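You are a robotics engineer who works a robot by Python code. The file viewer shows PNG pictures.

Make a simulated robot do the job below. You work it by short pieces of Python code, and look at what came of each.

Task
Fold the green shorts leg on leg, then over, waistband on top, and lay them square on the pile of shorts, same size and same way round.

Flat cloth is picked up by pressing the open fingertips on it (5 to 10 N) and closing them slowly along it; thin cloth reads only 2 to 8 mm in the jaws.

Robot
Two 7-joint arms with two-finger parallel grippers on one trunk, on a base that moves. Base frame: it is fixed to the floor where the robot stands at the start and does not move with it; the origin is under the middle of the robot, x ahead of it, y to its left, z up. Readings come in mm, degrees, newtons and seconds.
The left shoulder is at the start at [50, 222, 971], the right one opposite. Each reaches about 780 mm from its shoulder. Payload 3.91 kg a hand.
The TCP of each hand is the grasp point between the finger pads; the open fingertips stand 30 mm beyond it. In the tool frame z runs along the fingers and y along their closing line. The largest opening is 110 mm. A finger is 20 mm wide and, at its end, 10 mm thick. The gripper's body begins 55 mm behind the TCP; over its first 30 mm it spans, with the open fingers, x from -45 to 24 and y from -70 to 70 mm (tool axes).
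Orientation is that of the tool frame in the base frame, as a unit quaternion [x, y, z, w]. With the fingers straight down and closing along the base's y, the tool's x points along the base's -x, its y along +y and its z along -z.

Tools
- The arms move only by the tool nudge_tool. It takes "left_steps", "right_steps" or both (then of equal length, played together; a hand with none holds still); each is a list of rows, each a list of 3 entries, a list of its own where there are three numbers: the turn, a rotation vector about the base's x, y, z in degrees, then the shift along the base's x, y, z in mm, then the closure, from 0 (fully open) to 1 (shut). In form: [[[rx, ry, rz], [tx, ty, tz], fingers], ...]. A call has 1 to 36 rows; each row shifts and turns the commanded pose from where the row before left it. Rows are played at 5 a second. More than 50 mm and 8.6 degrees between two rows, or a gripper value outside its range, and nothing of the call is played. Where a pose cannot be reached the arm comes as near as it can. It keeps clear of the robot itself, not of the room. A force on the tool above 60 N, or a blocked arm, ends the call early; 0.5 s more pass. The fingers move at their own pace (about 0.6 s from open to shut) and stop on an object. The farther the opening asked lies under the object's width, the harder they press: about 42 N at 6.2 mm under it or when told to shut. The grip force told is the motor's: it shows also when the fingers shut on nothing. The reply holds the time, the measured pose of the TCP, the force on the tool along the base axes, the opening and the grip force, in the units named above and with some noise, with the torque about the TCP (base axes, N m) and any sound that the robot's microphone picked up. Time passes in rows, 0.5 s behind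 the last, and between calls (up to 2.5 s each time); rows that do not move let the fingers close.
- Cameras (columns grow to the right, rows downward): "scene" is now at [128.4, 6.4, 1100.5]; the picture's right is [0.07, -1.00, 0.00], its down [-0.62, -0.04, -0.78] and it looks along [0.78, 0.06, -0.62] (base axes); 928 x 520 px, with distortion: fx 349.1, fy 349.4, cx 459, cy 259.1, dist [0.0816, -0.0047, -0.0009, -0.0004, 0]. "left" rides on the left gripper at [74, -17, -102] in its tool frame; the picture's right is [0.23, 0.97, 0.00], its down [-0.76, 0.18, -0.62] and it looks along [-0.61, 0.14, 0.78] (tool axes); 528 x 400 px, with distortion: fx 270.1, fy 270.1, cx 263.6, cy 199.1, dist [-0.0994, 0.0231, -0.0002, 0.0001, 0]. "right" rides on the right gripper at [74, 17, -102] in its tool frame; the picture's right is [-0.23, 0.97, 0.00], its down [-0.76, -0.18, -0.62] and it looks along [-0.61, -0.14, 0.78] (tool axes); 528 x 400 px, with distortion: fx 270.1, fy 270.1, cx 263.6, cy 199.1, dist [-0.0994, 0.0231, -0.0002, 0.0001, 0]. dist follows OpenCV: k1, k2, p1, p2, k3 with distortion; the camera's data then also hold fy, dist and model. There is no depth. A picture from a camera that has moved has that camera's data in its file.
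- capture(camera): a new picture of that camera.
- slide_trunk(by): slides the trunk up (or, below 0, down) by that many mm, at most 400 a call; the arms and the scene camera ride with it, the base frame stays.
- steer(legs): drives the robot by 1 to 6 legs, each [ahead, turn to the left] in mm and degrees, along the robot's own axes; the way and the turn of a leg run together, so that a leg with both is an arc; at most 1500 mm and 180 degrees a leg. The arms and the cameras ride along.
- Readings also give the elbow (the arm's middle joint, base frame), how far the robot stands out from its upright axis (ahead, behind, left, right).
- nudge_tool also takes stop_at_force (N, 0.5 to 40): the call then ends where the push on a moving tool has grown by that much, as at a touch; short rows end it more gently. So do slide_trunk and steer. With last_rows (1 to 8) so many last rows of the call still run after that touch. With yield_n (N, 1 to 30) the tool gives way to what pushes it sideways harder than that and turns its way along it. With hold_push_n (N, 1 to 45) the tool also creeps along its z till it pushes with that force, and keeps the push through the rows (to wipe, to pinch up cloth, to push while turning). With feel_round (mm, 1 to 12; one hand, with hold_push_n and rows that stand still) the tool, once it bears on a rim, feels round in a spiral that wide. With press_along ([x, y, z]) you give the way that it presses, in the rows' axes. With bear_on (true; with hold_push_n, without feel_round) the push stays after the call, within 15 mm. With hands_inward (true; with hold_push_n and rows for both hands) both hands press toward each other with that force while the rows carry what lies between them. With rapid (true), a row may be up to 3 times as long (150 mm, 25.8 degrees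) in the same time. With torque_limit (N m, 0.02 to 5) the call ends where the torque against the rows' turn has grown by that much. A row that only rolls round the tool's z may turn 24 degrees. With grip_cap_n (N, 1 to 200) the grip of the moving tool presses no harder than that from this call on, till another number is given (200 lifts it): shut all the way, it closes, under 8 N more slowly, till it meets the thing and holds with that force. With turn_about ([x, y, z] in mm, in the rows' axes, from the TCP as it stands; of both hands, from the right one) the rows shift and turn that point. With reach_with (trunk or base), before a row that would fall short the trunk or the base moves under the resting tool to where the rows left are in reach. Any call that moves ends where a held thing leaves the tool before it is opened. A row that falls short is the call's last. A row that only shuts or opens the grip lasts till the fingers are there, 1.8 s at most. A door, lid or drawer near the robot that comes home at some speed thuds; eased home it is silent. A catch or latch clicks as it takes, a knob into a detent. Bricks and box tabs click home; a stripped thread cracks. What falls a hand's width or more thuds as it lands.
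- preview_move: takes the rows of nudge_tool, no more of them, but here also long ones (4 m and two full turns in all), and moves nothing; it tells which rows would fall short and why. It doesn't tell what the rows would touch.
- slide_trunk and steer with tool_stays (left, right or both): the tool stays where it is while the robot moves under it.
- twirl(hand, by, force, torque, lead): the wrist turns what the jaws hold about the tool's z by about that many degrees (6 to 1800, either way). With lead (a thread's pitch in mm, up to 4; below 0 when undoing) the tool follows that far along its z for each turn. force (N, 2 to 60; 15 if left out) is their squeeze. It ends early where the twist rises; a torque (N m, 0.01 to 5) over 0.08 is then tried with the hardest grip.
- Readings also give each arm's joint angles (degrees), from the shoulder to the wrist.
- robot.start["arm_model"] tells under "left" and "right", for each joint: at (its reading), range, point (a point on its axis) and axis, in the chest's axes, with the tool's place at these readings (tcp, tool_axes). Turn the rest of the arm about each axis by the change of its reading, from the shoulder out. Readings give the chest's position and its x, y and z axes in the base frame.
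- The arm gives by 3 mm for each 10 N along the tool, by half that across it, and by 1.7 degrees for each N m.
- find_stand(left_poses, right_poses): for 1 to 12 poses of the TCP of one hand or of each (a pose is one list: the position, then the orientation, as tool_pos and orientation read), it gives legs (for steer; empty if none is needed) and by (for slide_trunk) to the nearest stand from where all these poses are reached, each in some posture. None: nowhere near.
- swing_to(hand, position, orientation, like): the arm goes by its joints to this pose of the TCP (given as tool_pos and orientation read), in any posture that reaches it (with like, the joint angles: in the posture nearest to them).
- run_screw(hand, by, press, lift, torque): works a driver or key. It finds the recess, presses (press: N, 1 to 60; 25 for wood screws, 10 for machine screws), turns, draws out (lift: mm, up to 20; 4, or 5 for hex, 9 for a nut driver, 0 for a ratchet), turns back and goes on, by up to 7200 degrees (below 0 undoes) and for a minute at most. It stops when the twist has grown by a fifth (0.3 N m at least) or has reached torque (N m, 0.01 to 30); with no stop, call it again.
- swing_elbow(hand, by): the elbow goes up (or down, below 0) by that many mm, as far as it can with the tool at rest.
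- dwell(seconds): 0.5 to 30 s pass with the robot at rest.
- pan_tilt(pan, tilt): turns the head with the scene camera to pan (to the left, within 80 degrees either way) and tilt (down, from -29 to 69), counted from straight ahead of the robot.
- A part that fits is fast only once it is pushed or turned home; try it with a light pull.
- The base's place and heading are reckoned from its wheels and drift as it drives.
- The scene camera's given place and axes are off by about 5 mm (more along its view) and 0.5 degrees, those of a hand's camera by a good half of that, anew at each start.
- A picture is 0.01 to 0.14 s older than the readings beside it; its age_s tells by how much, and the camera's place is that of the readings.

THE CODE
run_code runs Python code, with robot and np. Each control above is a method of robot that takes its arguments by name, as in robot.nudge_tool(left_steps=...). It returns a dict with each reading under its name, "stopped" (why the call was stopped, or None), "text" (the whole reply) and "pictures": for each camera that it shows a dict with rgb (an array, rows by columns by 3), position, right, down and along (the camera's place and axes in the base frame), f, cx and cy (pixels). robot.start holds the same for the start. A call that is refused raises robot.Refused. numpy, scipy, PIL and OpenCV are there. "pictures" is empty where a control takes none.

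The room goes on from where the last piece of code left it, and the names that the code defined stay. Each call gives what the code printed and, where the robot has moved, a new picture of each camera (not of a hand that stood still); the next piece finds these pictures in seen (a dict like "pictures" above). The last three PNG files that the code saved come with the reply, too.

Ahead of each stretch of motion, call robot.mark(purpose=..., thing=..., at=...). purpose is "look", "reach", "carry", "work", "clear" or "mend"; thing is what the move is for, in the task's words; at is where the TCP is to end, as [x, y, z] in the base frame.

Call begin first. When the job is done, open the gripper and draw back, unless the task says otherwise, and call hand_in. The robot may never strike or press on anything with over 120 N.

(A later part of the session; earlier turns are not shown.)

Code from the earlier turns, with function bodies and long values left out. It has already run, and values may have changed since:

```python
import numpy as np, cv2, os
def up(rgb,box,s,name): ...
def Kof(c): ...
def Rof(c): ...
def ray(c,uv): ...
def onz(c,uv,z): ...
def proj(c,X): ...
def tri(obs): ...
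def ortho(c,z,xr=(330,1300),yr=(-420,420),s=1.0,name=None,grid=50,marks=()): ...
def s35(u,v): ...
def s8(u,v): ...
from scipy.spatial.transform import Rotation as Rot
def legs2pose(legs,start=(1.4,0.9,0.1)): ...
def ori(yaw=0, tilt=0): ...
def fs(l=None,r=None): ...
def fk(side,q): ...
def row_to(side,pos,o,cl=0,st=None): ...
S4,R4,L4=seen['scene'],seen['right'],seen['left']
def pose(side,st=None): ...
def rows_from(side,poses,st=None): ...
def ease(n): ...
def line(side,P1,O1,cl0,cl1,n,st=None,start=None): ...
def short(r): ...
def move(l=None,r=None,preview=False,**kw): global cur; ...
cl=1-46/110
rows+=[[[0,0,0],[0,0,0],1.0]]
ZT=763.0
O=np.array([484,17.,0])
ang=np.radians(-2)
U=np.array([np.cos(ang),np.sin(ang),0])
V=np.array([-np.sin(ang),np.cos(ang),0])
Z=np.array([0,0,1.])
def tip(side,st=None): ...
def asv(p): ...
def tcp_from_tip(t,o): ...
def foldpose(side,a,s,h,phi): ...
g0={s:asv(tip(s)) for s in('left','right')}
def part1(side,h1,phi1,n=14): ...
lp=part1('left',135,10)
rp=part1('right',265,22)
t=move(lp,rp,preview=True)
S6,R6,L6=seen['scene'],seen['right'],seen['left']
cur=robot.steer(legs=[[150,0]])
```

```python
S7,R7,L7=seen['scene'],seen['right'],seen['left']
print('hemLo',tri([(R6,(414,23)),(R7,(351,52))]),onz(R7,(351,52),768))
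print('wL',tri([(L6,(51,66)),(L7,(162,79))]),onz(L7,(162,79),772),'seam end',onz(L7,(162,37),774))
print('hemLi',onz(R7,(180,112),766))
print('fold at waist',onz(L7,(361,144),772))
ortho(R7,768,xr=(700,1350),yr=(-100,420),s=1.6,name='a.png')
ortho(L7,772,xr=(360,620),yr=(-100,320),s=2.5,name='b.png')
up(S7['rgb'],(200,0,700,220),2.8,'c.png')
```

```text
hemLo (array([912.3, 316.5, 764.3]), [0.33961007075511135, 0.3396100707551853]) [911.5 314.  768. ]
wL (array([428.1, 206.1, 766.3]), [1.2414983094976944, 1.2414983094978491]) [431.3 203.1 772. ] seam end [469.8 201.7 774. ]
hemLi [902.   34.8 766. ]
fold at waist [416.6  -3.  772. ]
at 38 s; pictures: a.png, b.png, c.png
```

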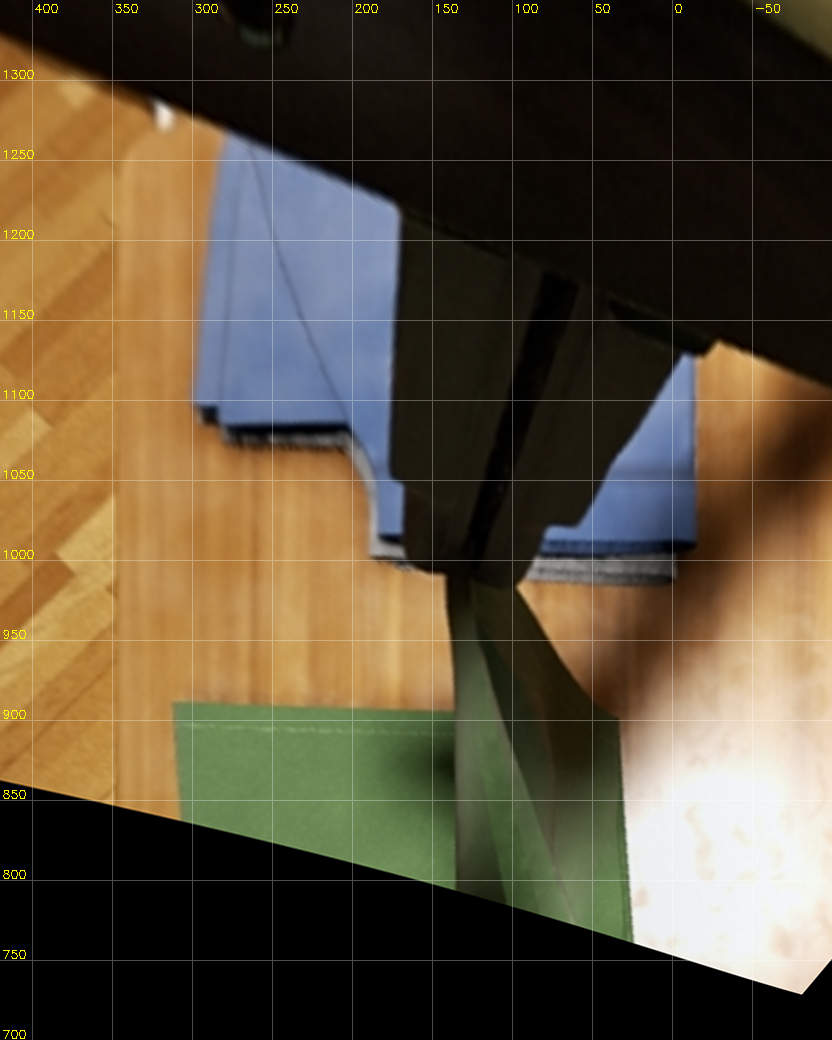

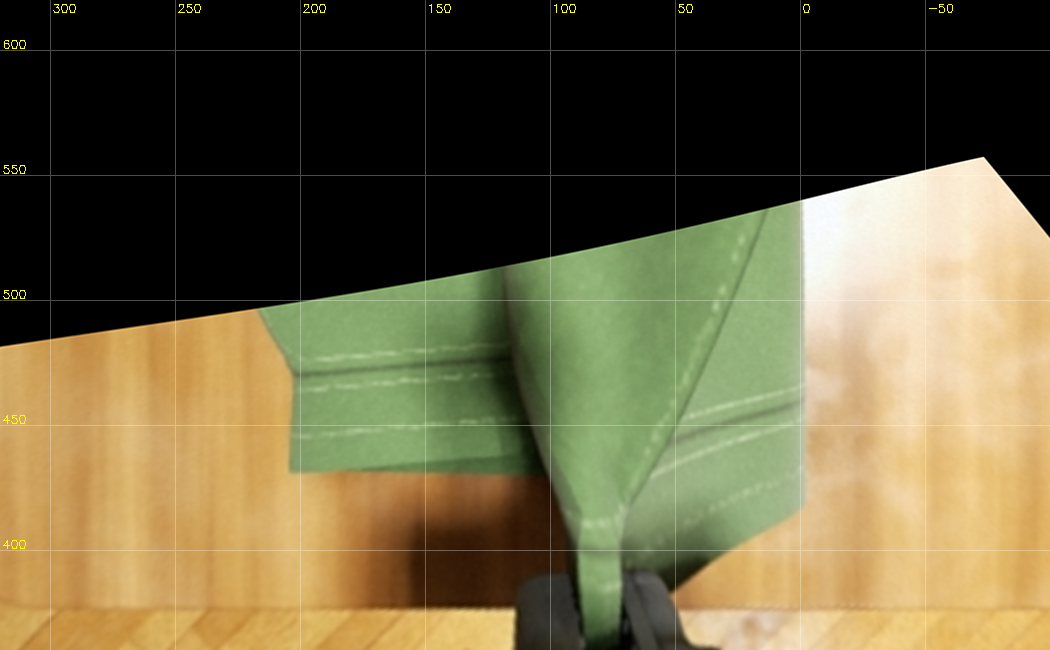

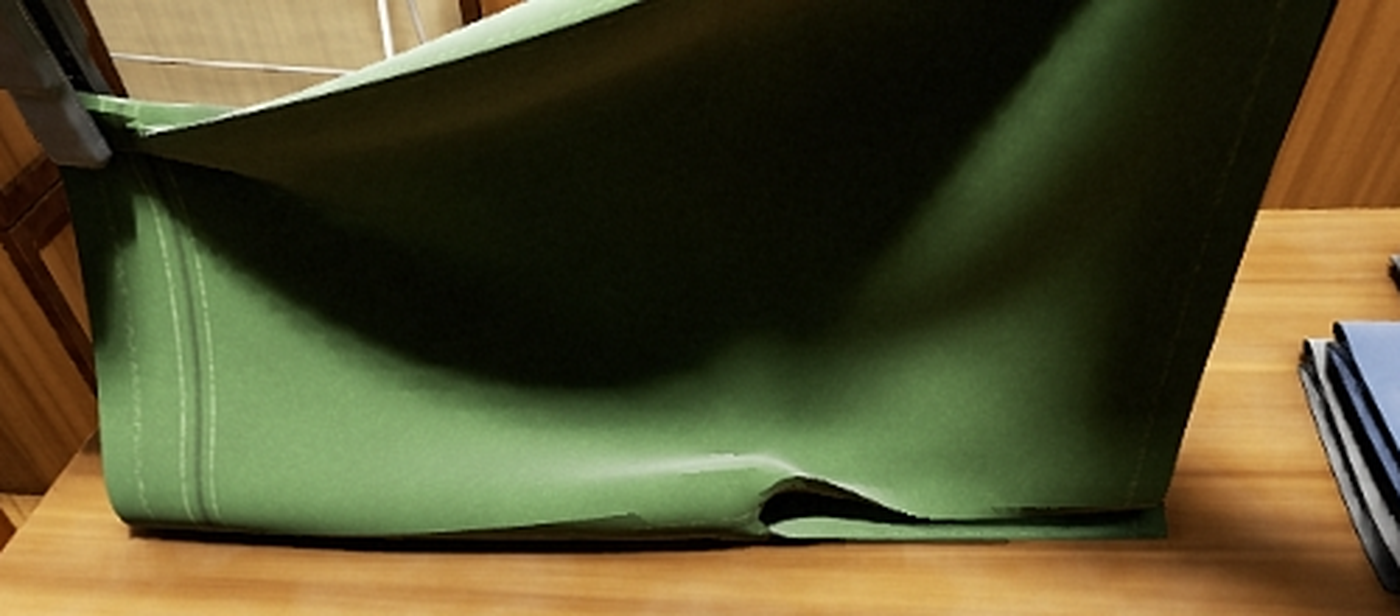

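```python
def tilted(side,phi,yaw=0):
    return Rot.from_euler('z',yaw,degrees=True)*Rot.from_rotvec(U*np.radians(phi))*ori(178 if side=='left' else -2)
def part2(side,T1,phi0,phi1,yaw1,n=14):
    T0=tip(side); out=[]
    for t in ease(n):
        u=1-t
        w=1-(0.62*u+0.38*u**3)
        hh=1.12*u-0.12*u**3
        T=np.array([T0[0]+(T1[0]-T0[0])*w,T0[1]+(T1[1]-T0[1])*w,T1[2]+(T0[2]-T1[2])*hh])
        o=tilted(side,phi0+(phi1-phi0)*t,yaw1*t)
        out.append((tcp_from_tip(T,o),o,1.0))
    return out
lp=part2('left',(450,164,781),10,9,0); rp=part2('right',(889,274,781),22,30,2)
for a,b in zip(lp,rp): print(a[0],b[0],np.linalg.norm(a[0]-b[0]).round())
t=move(lp,rp,preview=True)
if 'every row' in t:
    robot.mark(purpose='work',thing='green shorts, fold leg on leg',at=rp[-1][0].tolist())
    move(lp,rp)
```

```text
[443.2  81.6 920. ] [ 873.    70.5 1043.5] 447.0
[443.8  89.2 914.9] [ 874.5   89.  1032.4] 446.0
[444.5  97.5 908.4] [ 876.2  109.3 1018.5] 446.0
[445.3 106.  900.8] [ 877.9  130.1 1001.9] 445.0
[446.  114.3 892.1] [879.7 150.4 983.1] 445.0
[446.6 122.1 882.5] [881.3 169.4 962.4] 444.0
[447.3 129.3 872.3] [882.7 186.7 940.3] 444.0
[447.8 135.7 861.8] [884.1 202.2 917.6] 445.0
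[448.3 141.3 851.3] [885.2 215.8 894.9] 445.0
[448.7 146.2 841.1] [886.3 227.7 872.9] 446.0
[449.1 150.5 831.6] [887.1 237.9 852.4] 447.0
[449.4 154.1 823.2] [887.9 246.5 834.1] 448.0
[449.6 157.1 816.1] [888.5 253.6 818.8] 449.0
[449.8 159.3 810.6] [889. 259. 807.] 450.0
every row is in reach
t 40.9 stopped None base [731.3, -457.6, 93.8]
left [449.6, 159.0, 810.8] [0.997, -0.018, 0.003, -0.081] F [1.4, 1.4, -1.9] w 8.1 g 24.5 q [101.3, 24.0, -112.3, 46.9, -72.5, 75.4, -75.4] el [386.0, -153.0, 1019.0]
right [888.8, 258.9, 807.6] [0.002, 0.966, 0.259, -0.002] F [-5.2, -1.1, -2.1] w 2.6 g 41.4 q [96.9, 17.6, -109.2, 43.2, -88.6, 57.0, -57.1] el [1004.0, -100.0, 1000.0]
["left joints allow a turn about the tool's z of: [90.0, -250.0]", "right joints allow a turn about the tool's z of: [230.0, -110.0]", 'stops so far: 1']
at 41 s; pictures: scene, right, left
```

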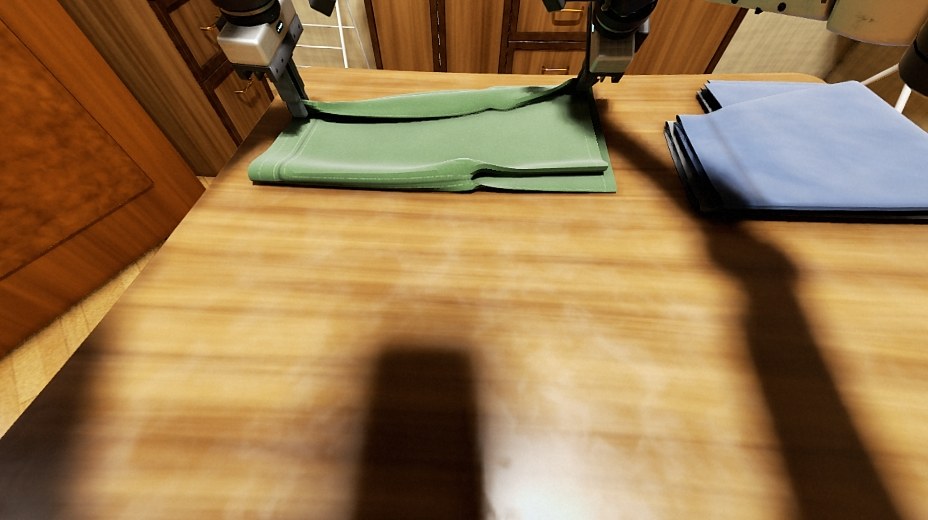

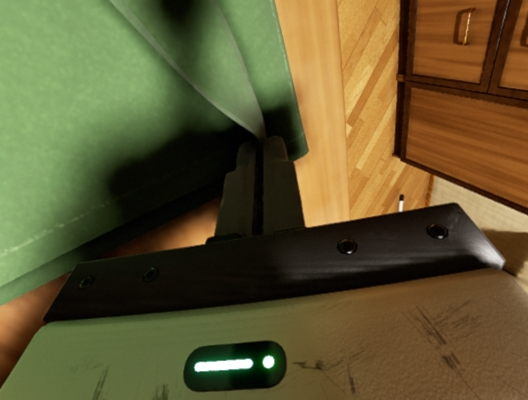

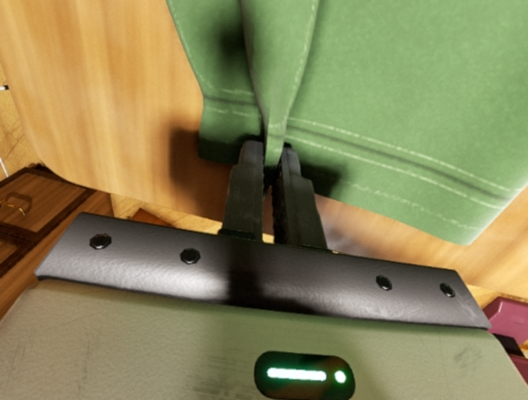

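```python
S8,R8,L8=seen['scene'],seen['right'],seen['left']
up(S8['rgb'],(230,50,650,210),3.4,'c.png')
up(R8['rgb'],(0,0,400,320),3,'a.png')
up(L8['rgb'],(130,0,528,260),3,'b.png')
print('upper hemRi',onz(S8,(607,168),772),'lower',onz(S8,(616,191),764))
```

```text
upper hemRi [904.  76. 772.] lower [911.4  38.1 764. ]
at 41 s; pictures: c.png, a.png, b.png
```

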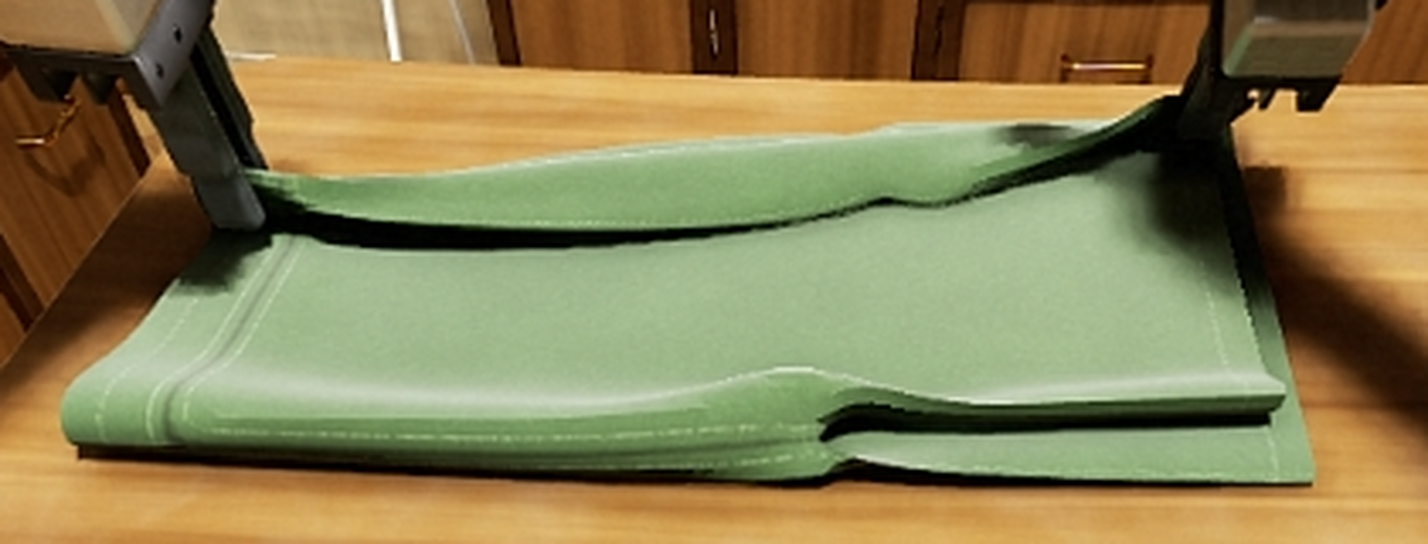

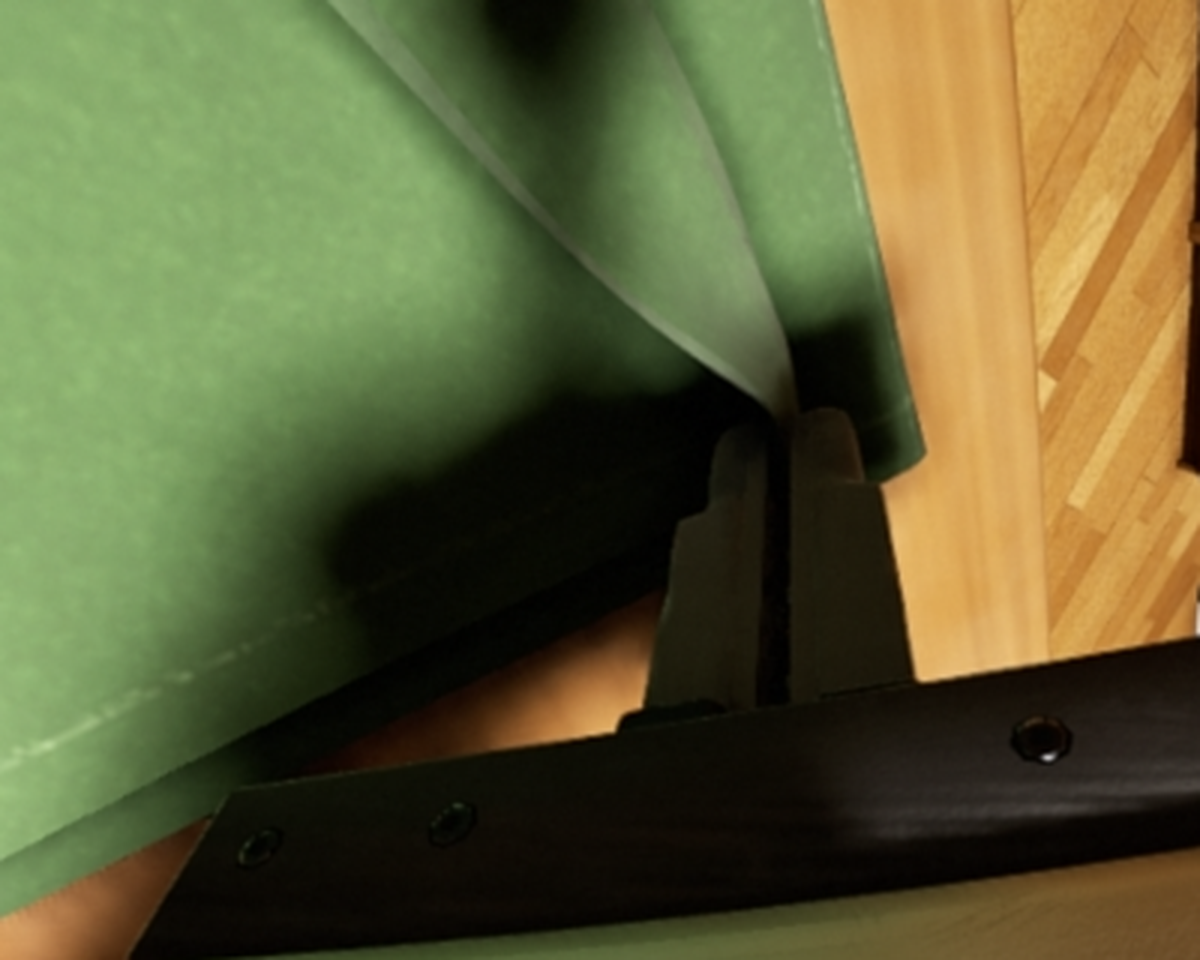

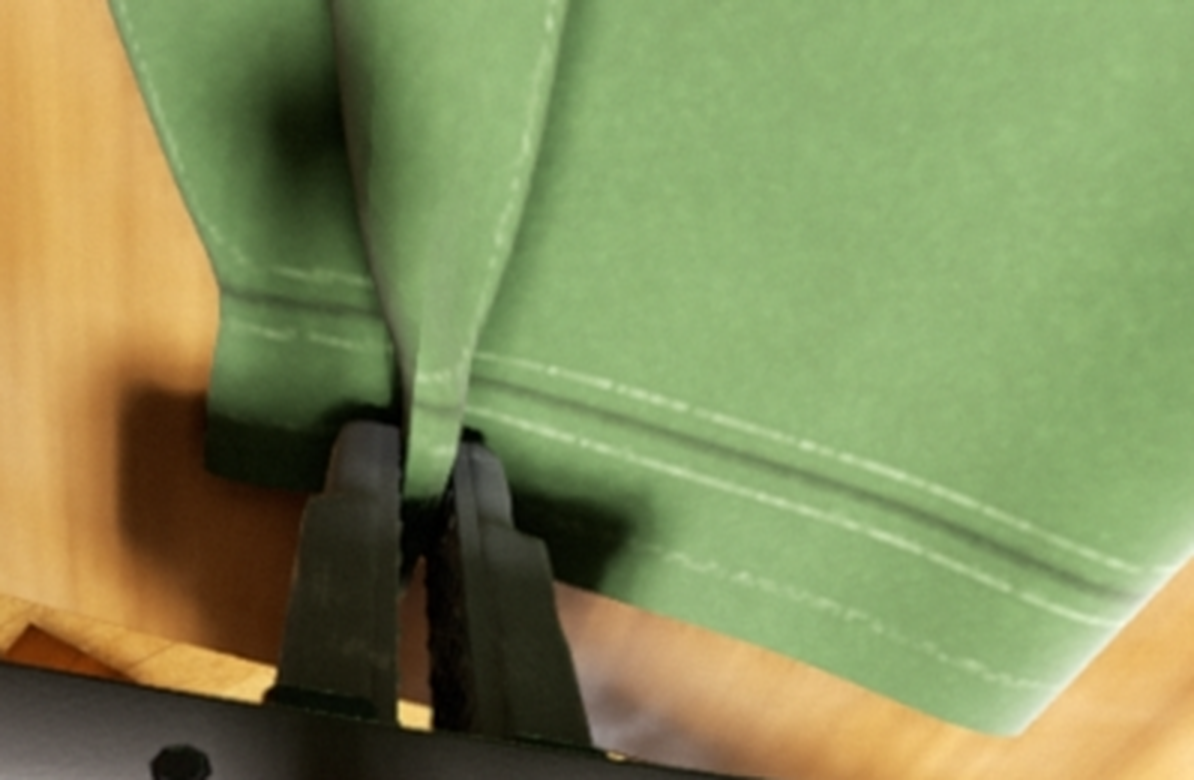

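```python
def release(side,dphi):
    T0=tip(side); p,o=pose(side); out=[]
    for dy,dz,c,f in ((3,1,0.86,0),(8,3,0.74,0),(12,6,0.70,0),(18,16,0.66,0.2),(24,34,0.6,0.5),(24,62,0.55,0.8),(12,95,0.5,1),(-8,125,0.5,1)):
        oo=Rot.from_rotvec(U*np.radians(dphi*f))*o
        out.append((tcp_from_tip(T0+np.array([0,dy,dz]),oo),oo,c))
    return out
lp=release('left',4); rp=release('right',5)
t=move(lp,rp,preview=True)
if 'every row' in t:
    robot.mark(purpose='clear',thing='green shorts',at=rp[-1][0].tolist())
    move(lp,rp)
```

```text
every row is in reach
t 42.9 stopped None base [731.3, -457.6, 93.8]
left [449.9, 149.5, 935.5] [0.993, -0.018, 0.001, -0.114] F [-0.6, 1.5, -2.6] w 55.1 g 0.1 q [113.4, 25.0, -109.5, 48.2, -71.8, 84.8, -74.9] el [382.0, -171.0, 1076.0]
right [889.1, 248.3, 930.2] [-0.001, 0.954, 0.299, 0.003] F [-1.6, -1.1, -5.0] w 55.4 g 0.0 q [110.4, 20.3, -110.4, 50.1, -86.5, 63.3, -55.3] el [1019.0, -117.0, 1065.0]
["left joints allow a turn about the tool's z of: [90.0, -250.0]", "right joints allow a turn about the tool's z of: [230.0, -110.0]", 'stops so far: 1']
at 43 s; pictures: scene, right, left
```

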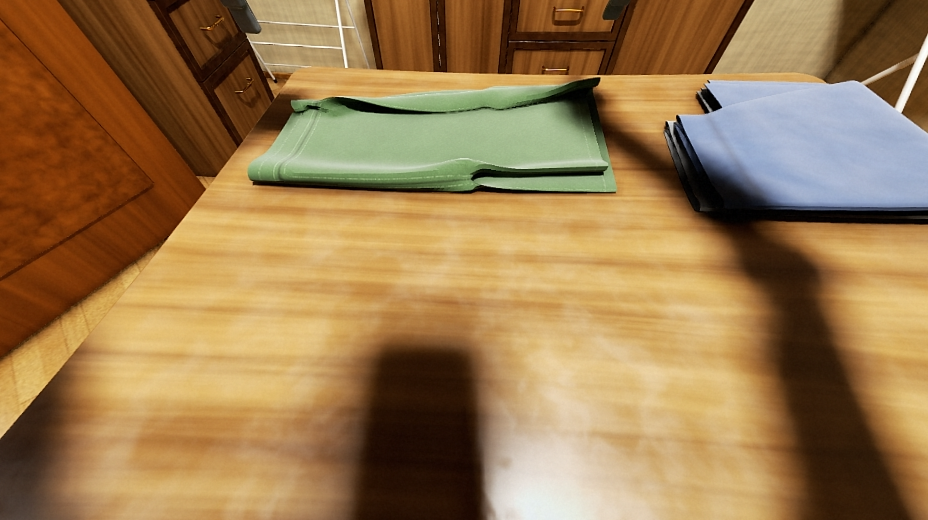

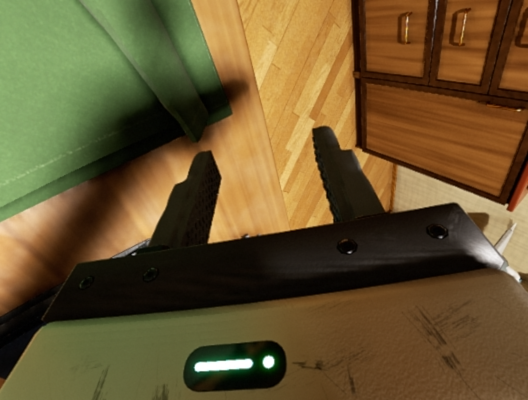

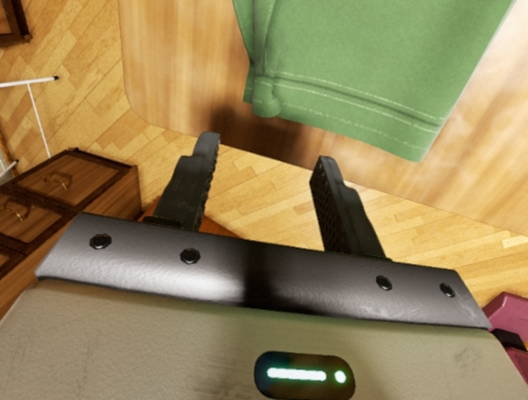

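```python
S9,R9,L9=seen['scene'],seen['right'],seen['left']
up(S9['rgb'],(230,50,650,210),3.4,'c.png')
g=lambda a:(255*(np.asarray(a)/255.)**0.6)
up(g(R9['rgb']),(0,0,330,240),3.5,'a.png')
up(L9['rgb'],(180,0,528,200),3.5,'b.png')
```

```text
at 43 s; pictures: c.png, a.png, b.png
```

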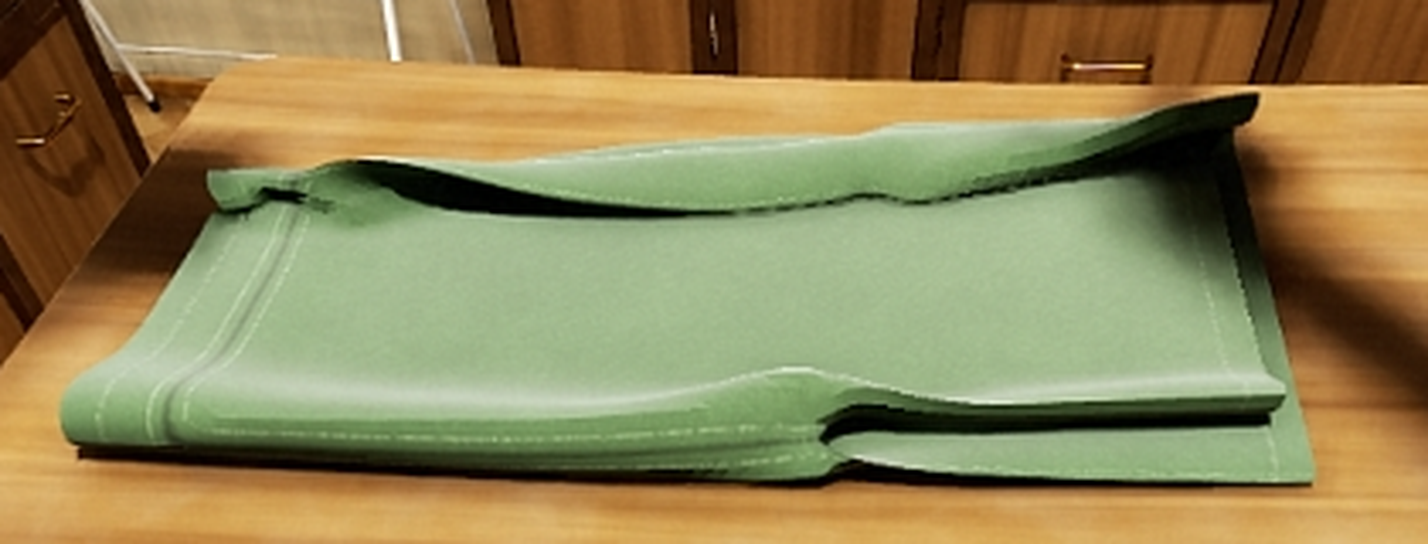

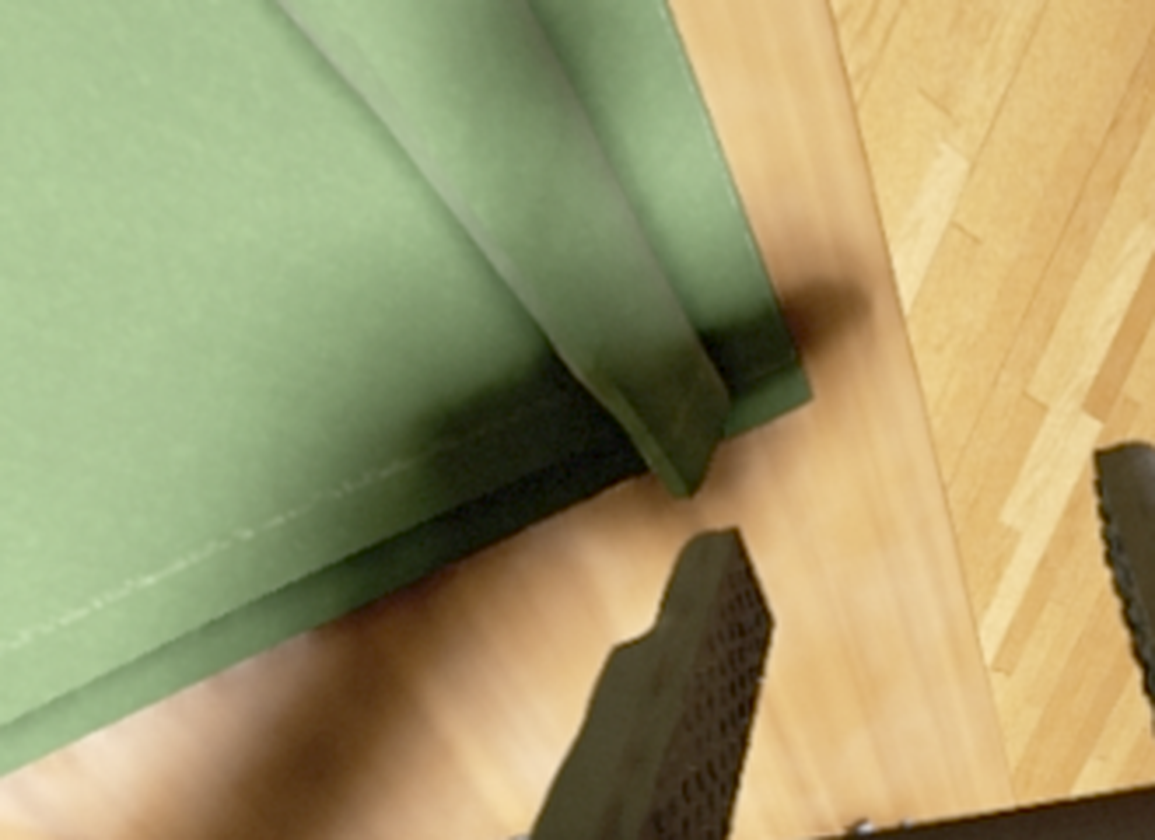

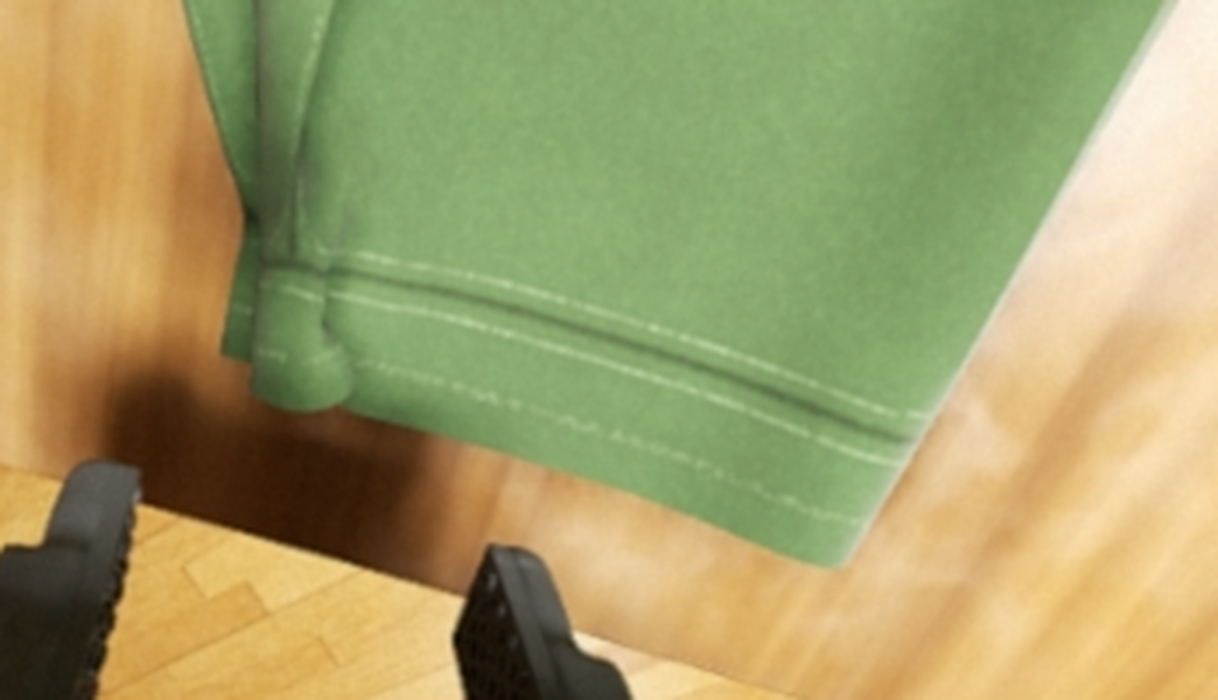

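```python
def z34(u,v): return (230+(u+.5)/3.4-.5,50+(v+.5)/3.4-.5)
for uv in((450,168),(520,180),(600,197),(680,208),(740,208),(860,194),(930,200),(1000,185),(1100,152),(1180,110),(1258,95)):
    print(uv,[onz(S9,z34(*uv),z).round().tolist() for z in(772,782,792)])
print('shadow',[onz(S9,z34(*uv),769).round().tolist() for uv in((450,212),(600,216),(1100,172))])
print('lower edge',[onz(S9,z34(*uv),765).round().tolist() for uv in((700,137),(890,124),(1100,121))])
def z35r(u,v): return ((u+.5)/3.5-.5,(v+.5)/3.5-.5)
def z35l(u,v): return (180+(u+.5)/3.5-.5,(v+.5)/3.5-.5)
print('hem tip',tri([(S9,z34(1256,95)),(R9,z35r(688,497))]))
for uv in((280,0),(420,160),(560,355)): print('R edge',[onz(R9,z35r(*uv),z).round().tolist() for z in(775,785,795)])
for uv in((530,0),(620,170)): print('R apex',[onz(R9,z35r(*uv),z).round().tolist() for z in(775,785)])
for uv in((335,0),(305,130)): print('L edge',[onz(L9,z35l(*uv),z).round().tolist() for z in(785,795,805)])
for uv in((255,0),(260,200)): print('L apex',[onz(L9,z35l(*uv),z).round().tolist() for z in(775,785)])
print('lower R',onz(R9,z35r(812,398),766),onz(R9,z35r(668,0),766),'lower L',onz(L9,z35l(222,355),768),onz(L9,z35l(185,0),766))
```

```text
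(450, 168) [[523.0, 237.0, 772.0], [530.0, 219.0, 782.0], [536.0, 200.0, 792.0]]
(520, 180) [[560.0, 229.0, 772.0], [565.0, 211.0, 782.0], [571.0, 193.0, 792.0]]
(600, 197) [[602.0, 217.0, 772.0], [606.0, 199.0, 782.0], [609.0, 181.0, 792.0]]
(680, 208) [[642.0, 210.0, 772.0], [644.0, 193.0, 782.0], [647.0, 175.0, 792.0]]
(740, 208) [[671.0, 212.0, 772.0], [672.0, 195.0, 782.0], [674.0, 177.0, 792.0]]
(860, 194) [[729.0, 229.0, 772.0], [728.0, 210.0, 782.0], [728.0, 192.0, 792.0]]
(930, 200) [[763.0, 225.0, 772.0], [762.0, 207.0, 782.0], [760.0, 189.0, 792.0]]
(1000, 185) [[797.0, 240.0, 772.0], [795.0, 222.0, 782.0], [793.0, 203.0, 792.0]]
(1100, 152) [[849.0, 273.0, 772.0], [845.0, 254.0, 782.0], [841.0, 234.0, 792.0]]
(1180, 110) [[894.0, 317.0, 772.0], [889.0, 296.0, 782.0], [883.0, 275.0, 792.0]]
(1258, 95) [[936.0, 333.0, 772.0], [930.0, 312.0, 782.0], [923.0, 290.0, 792.0]]
shadow [[530.0, 203.0, 769.0], [603.0, 206.0, 769.0], [848.0, 260.0, 769.0]]
lower edge [[643.0, 292.0, 765.0], [743.0, 312.0, 765.0], [855.0, 319.0, 765.0]]
hem tip (array([908.6, 258.3, 805.6]), [3.4239703592802018, 3.423970359280137])
R edge [[786.0, 228.0, 775.0], [787.0, 227.0, 785.0], [789.0, 226.0, 795.0]]
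R edge [[820.0, 239.0, 775.0], [820.0, 238.0, 785.0], [820.0, 236.0, 795.0]]
R edge [[869.0, 250.0, 775.0], [867.0, 248.0, 785.0], [865.0, 246.0, 795.0]]
R apex [[798.0, 275.0, 775.0], [798.0, 272.0, 785.0]]
R apex [[835.0, 281.0, 775.0], [835.0, 278.0, 785.0]]
L edge [[524.0, 190.0, 785.0], [524.0, 188.0, 795.0], [524.0, 186.0, 805.0]]
L edge [[496.0, 191.0, 785.0], [497.0, 189.0, 795.0], [498.0, 187.0, 805.0]]
L apex [[521.0, 211.0, 775.0], [521.0, 208.0, 785.0]]
L apex [[476.0, 202.0, 775.0], [478.0, 199.0, 785.0]]
lower R [910.5 315.1 766. ] [804.6 309.8 766. ] lower L [430.5 206.9 768. ] [517.3 231.4 766. ]
at 43 s; pictures: none, as the robot has not moved
```

```python
for n,(c,uv) in dict(door1=(S4,(0,345)),door2=(S4,(120,262)),door3=(S4,(160,232)),d4=(S9,(0,360)),d5=(S9,(60,315)),d6=(S9,(205,178)),cabL=(S9,(222,176)),rack=(S9,(275,81)),Lrack=(L9,(56,78)),Lcab=(L9,(136,167)),Lcab2=(L9,(76,149)),Rcab1=(R9,(356,80)),Rcab2=(R9,(358,148)),Rcab3=(R9,(352,0))).items():
    print(n,onz(c,uv,0))
ortho(S4,0,xr=(-1400,2000),yr=(-1000,2200),s=0.3,name='a.png',grid=200)
ortho(L7,0,xr=(-1400,2000),yr=(-1000,2200),s=0.3,name='b.png',grid=200)
ortho(R9,0,xr=(-400,2600),yr=(-400,2200),s=0.3,name='c.png',grid=200)
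```

```text
door1 [-681.6  -40.8    0. ]
door2 [-559.2  283.7    0. ]
door3 [-509.7  437.     0. ]
d4 [-652.6   44.     0. ]
d5 [-606.3  194.2    0. ]
d6 [-516.   902.5    0. ]
cabL [-450.9  923.4    0. ]
rack [-542.6 1819.7    0. ]
Lrack [  59.7 1311.     0. ]
Lcab [-312.5  912.9    0. ]
Lcab2 [-314.8 1288.1    0. ]
Rcab1 [1313.9 1416.6    0. ]
Rcab2 [1746.5 1417.6    0. ]
Rcab3 [ 929.3 1412.9    0. ]
at 43 s; pictures: a.png, b.png, c.png
```

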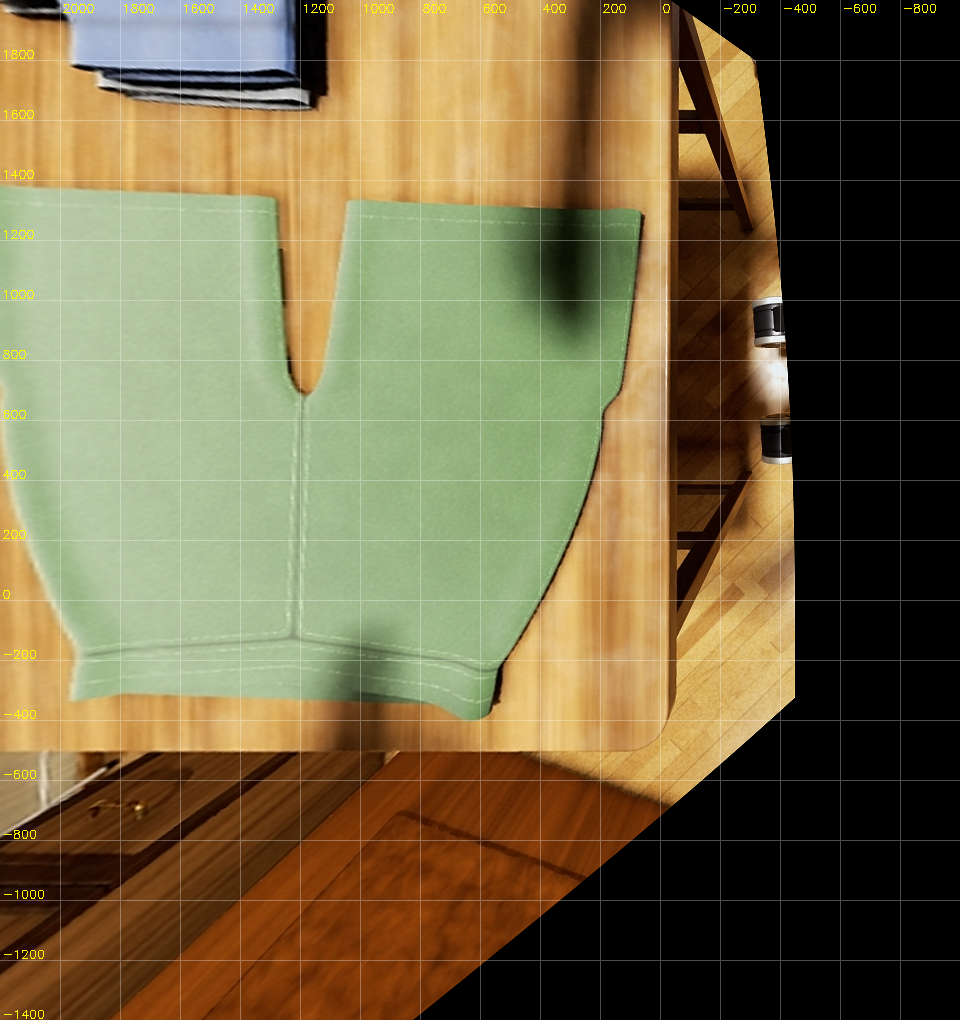

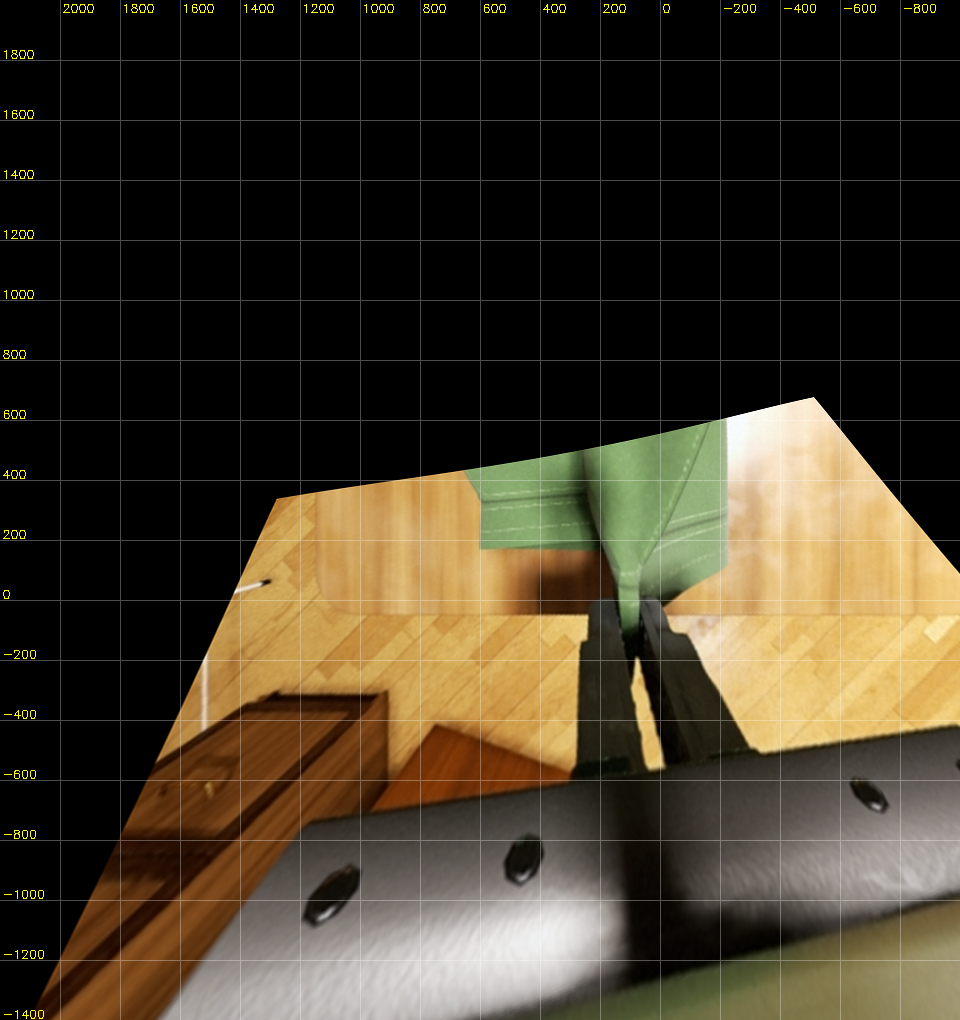

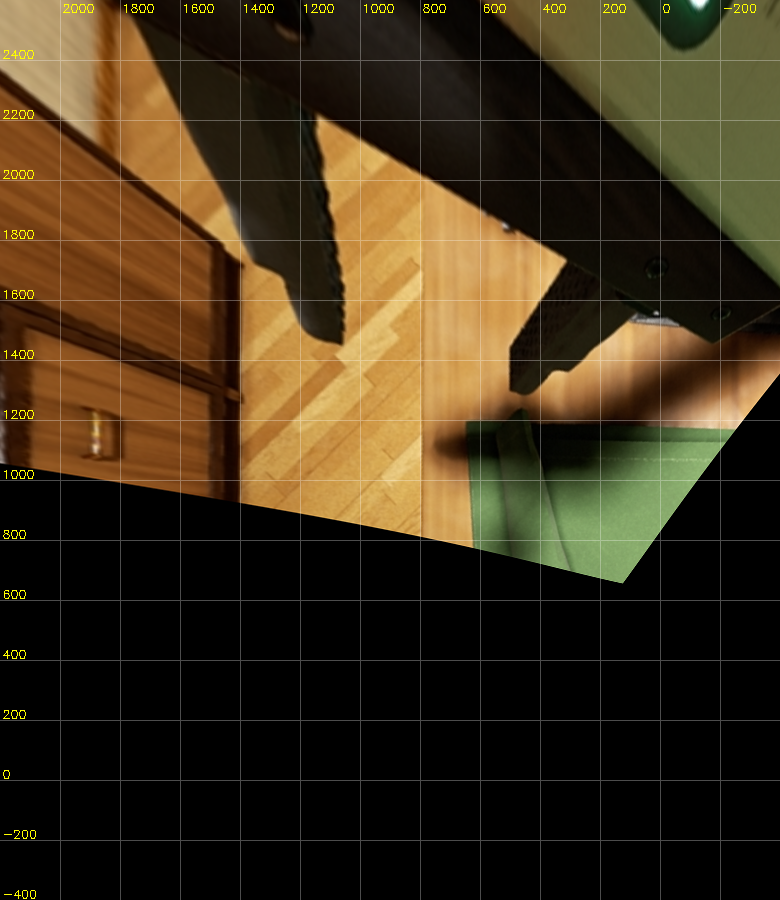

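```python
def rel(fwd,left,z,st=None):
    st=st or cur; x,y,h=st['robot x, y, heading']; c,s=np.cos(np.radians(h)),np.sin(np.radians(h))
    return np.array([x+c*fwd-s*left,y+s*fwd+c*left,z])
def z45(u,v): return (620+(u+.5)/4.5-.5,30+(v+.5)/4.5-.5)
for z in (790,800,810):
    print(z,[ (n,onz(S4,z45(*uv),z).round().tolist()) for n,uv in dict(wC=(268,480),wS=(132,187),fC=(1305,452),fS=(820,57),hem=(246,76)).items()])
h=cur['robot x, y, heading'][2]
lp=line('left',rel(480,150,1030),ori(h+180),0.5,0.3,15)
rp=line('right',rel(360,-170,1030),ori(h),0.5,0.3,15)
t=move(lp,rp,preview=True)
if 'every row' in t:
    robot.mark(purpose='clear',thing='green shorts',at=rp[-1][0].tolist())
    move(lp,rp); print(cur['stands out'])
```

```text
790 [('wC', [1011.0, -9.0, 790.0]), ('wS', [1018.0, 181.0, 790.0]), ('fC', [1287.0, 2.0, 790.0]), ('fS', [1293.0, 276.0, 790.0]), ('hem', [1084.0, 275.0, 790.0])]
800 [('wC', [1002.0, -25.0, 800.0]), ('wS', [1008.0, 159.0, 800.0]), ('fC', [1268.0, -14.0, 800.0]), ('fS', [1273.0, 250.0, 800.0]), ('hem', [1072.0, 249.0, 800.0])]
810 [('wC', [992.0, -41.0, 810.0]), ('wS', [998.0, 137.0, 810.0]), ('fC', [1249.0, -31.0, 810.0]), ('fS', [1254.0, 225.0, 810.0]), ('hem', [1060.0, 223.0, 810.0])]
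every row is in reach
t 46.8 stopped None base [731.3, -457.6, 93.8]
left [549.2, 11.3, 1030.1] [0.683, 0.731, 0.002, -0.001] F [1.0, 0.8, -1.7] w 78.0 g 0.1 q [135.2, 23.6, -116.7, 71.0, -50.1, 98.5, 40.8] el [391.0, -224.9, 1164.0]
right [877.0, -86.4, 1030.8] [0.73, -0.684, -0.001, 0.001] F [0.3, -2.4, -7.5] w 76.6 g 0.1 q [131.4, 42.0, -93.3, 101.5, -54.0, 106.9, -115.8] el [1123.0, -204.0, 1125.0]
["left joints allow a turn about the tool's z of: [220.0, -140.0]", "right joints allow a turn about the tool's z of: [310.0, -60.0]", 'stops so far: 1']
[580.0, 290.0, 400.0, 470.0]
at 47 s; pictures: scene, right, left
```

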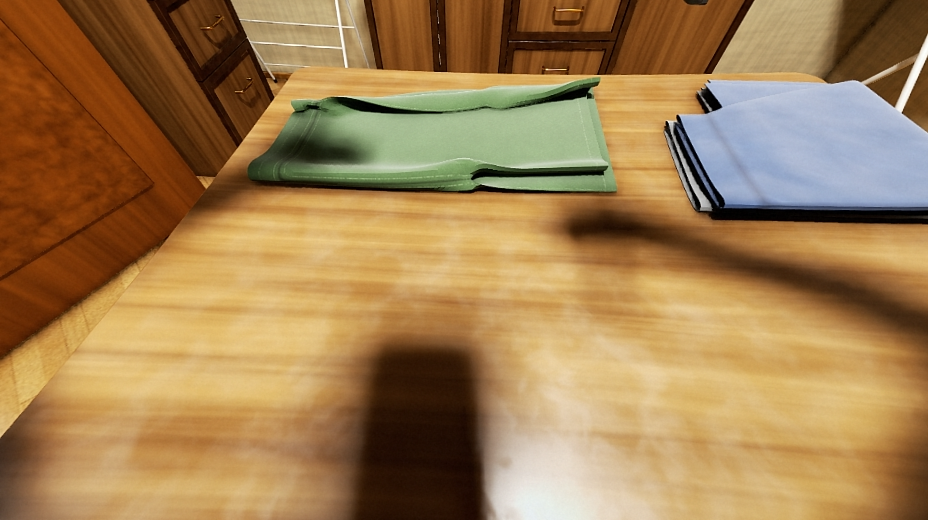

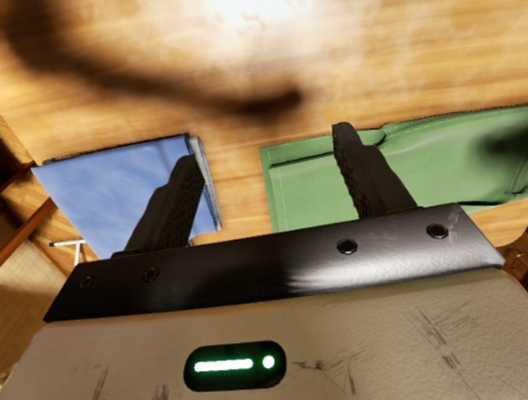

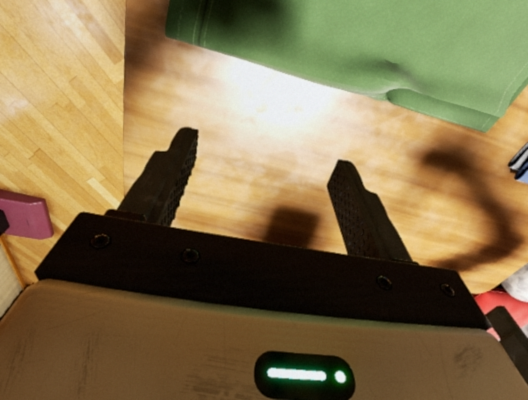

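```python
S10,R10,L10=seen['scene'],seen['right'],seen['left']
up(R10['rgb'],(10,100,410,270),3.4,'a.png')
up(L10['rgb'],(150,0,528,200),3.5,'b.png')
up(R6['rgb'],(250,85,420,230),6,'c.png')
```

```text
at 47 s; pictures: a.png, b.png, c.png
```

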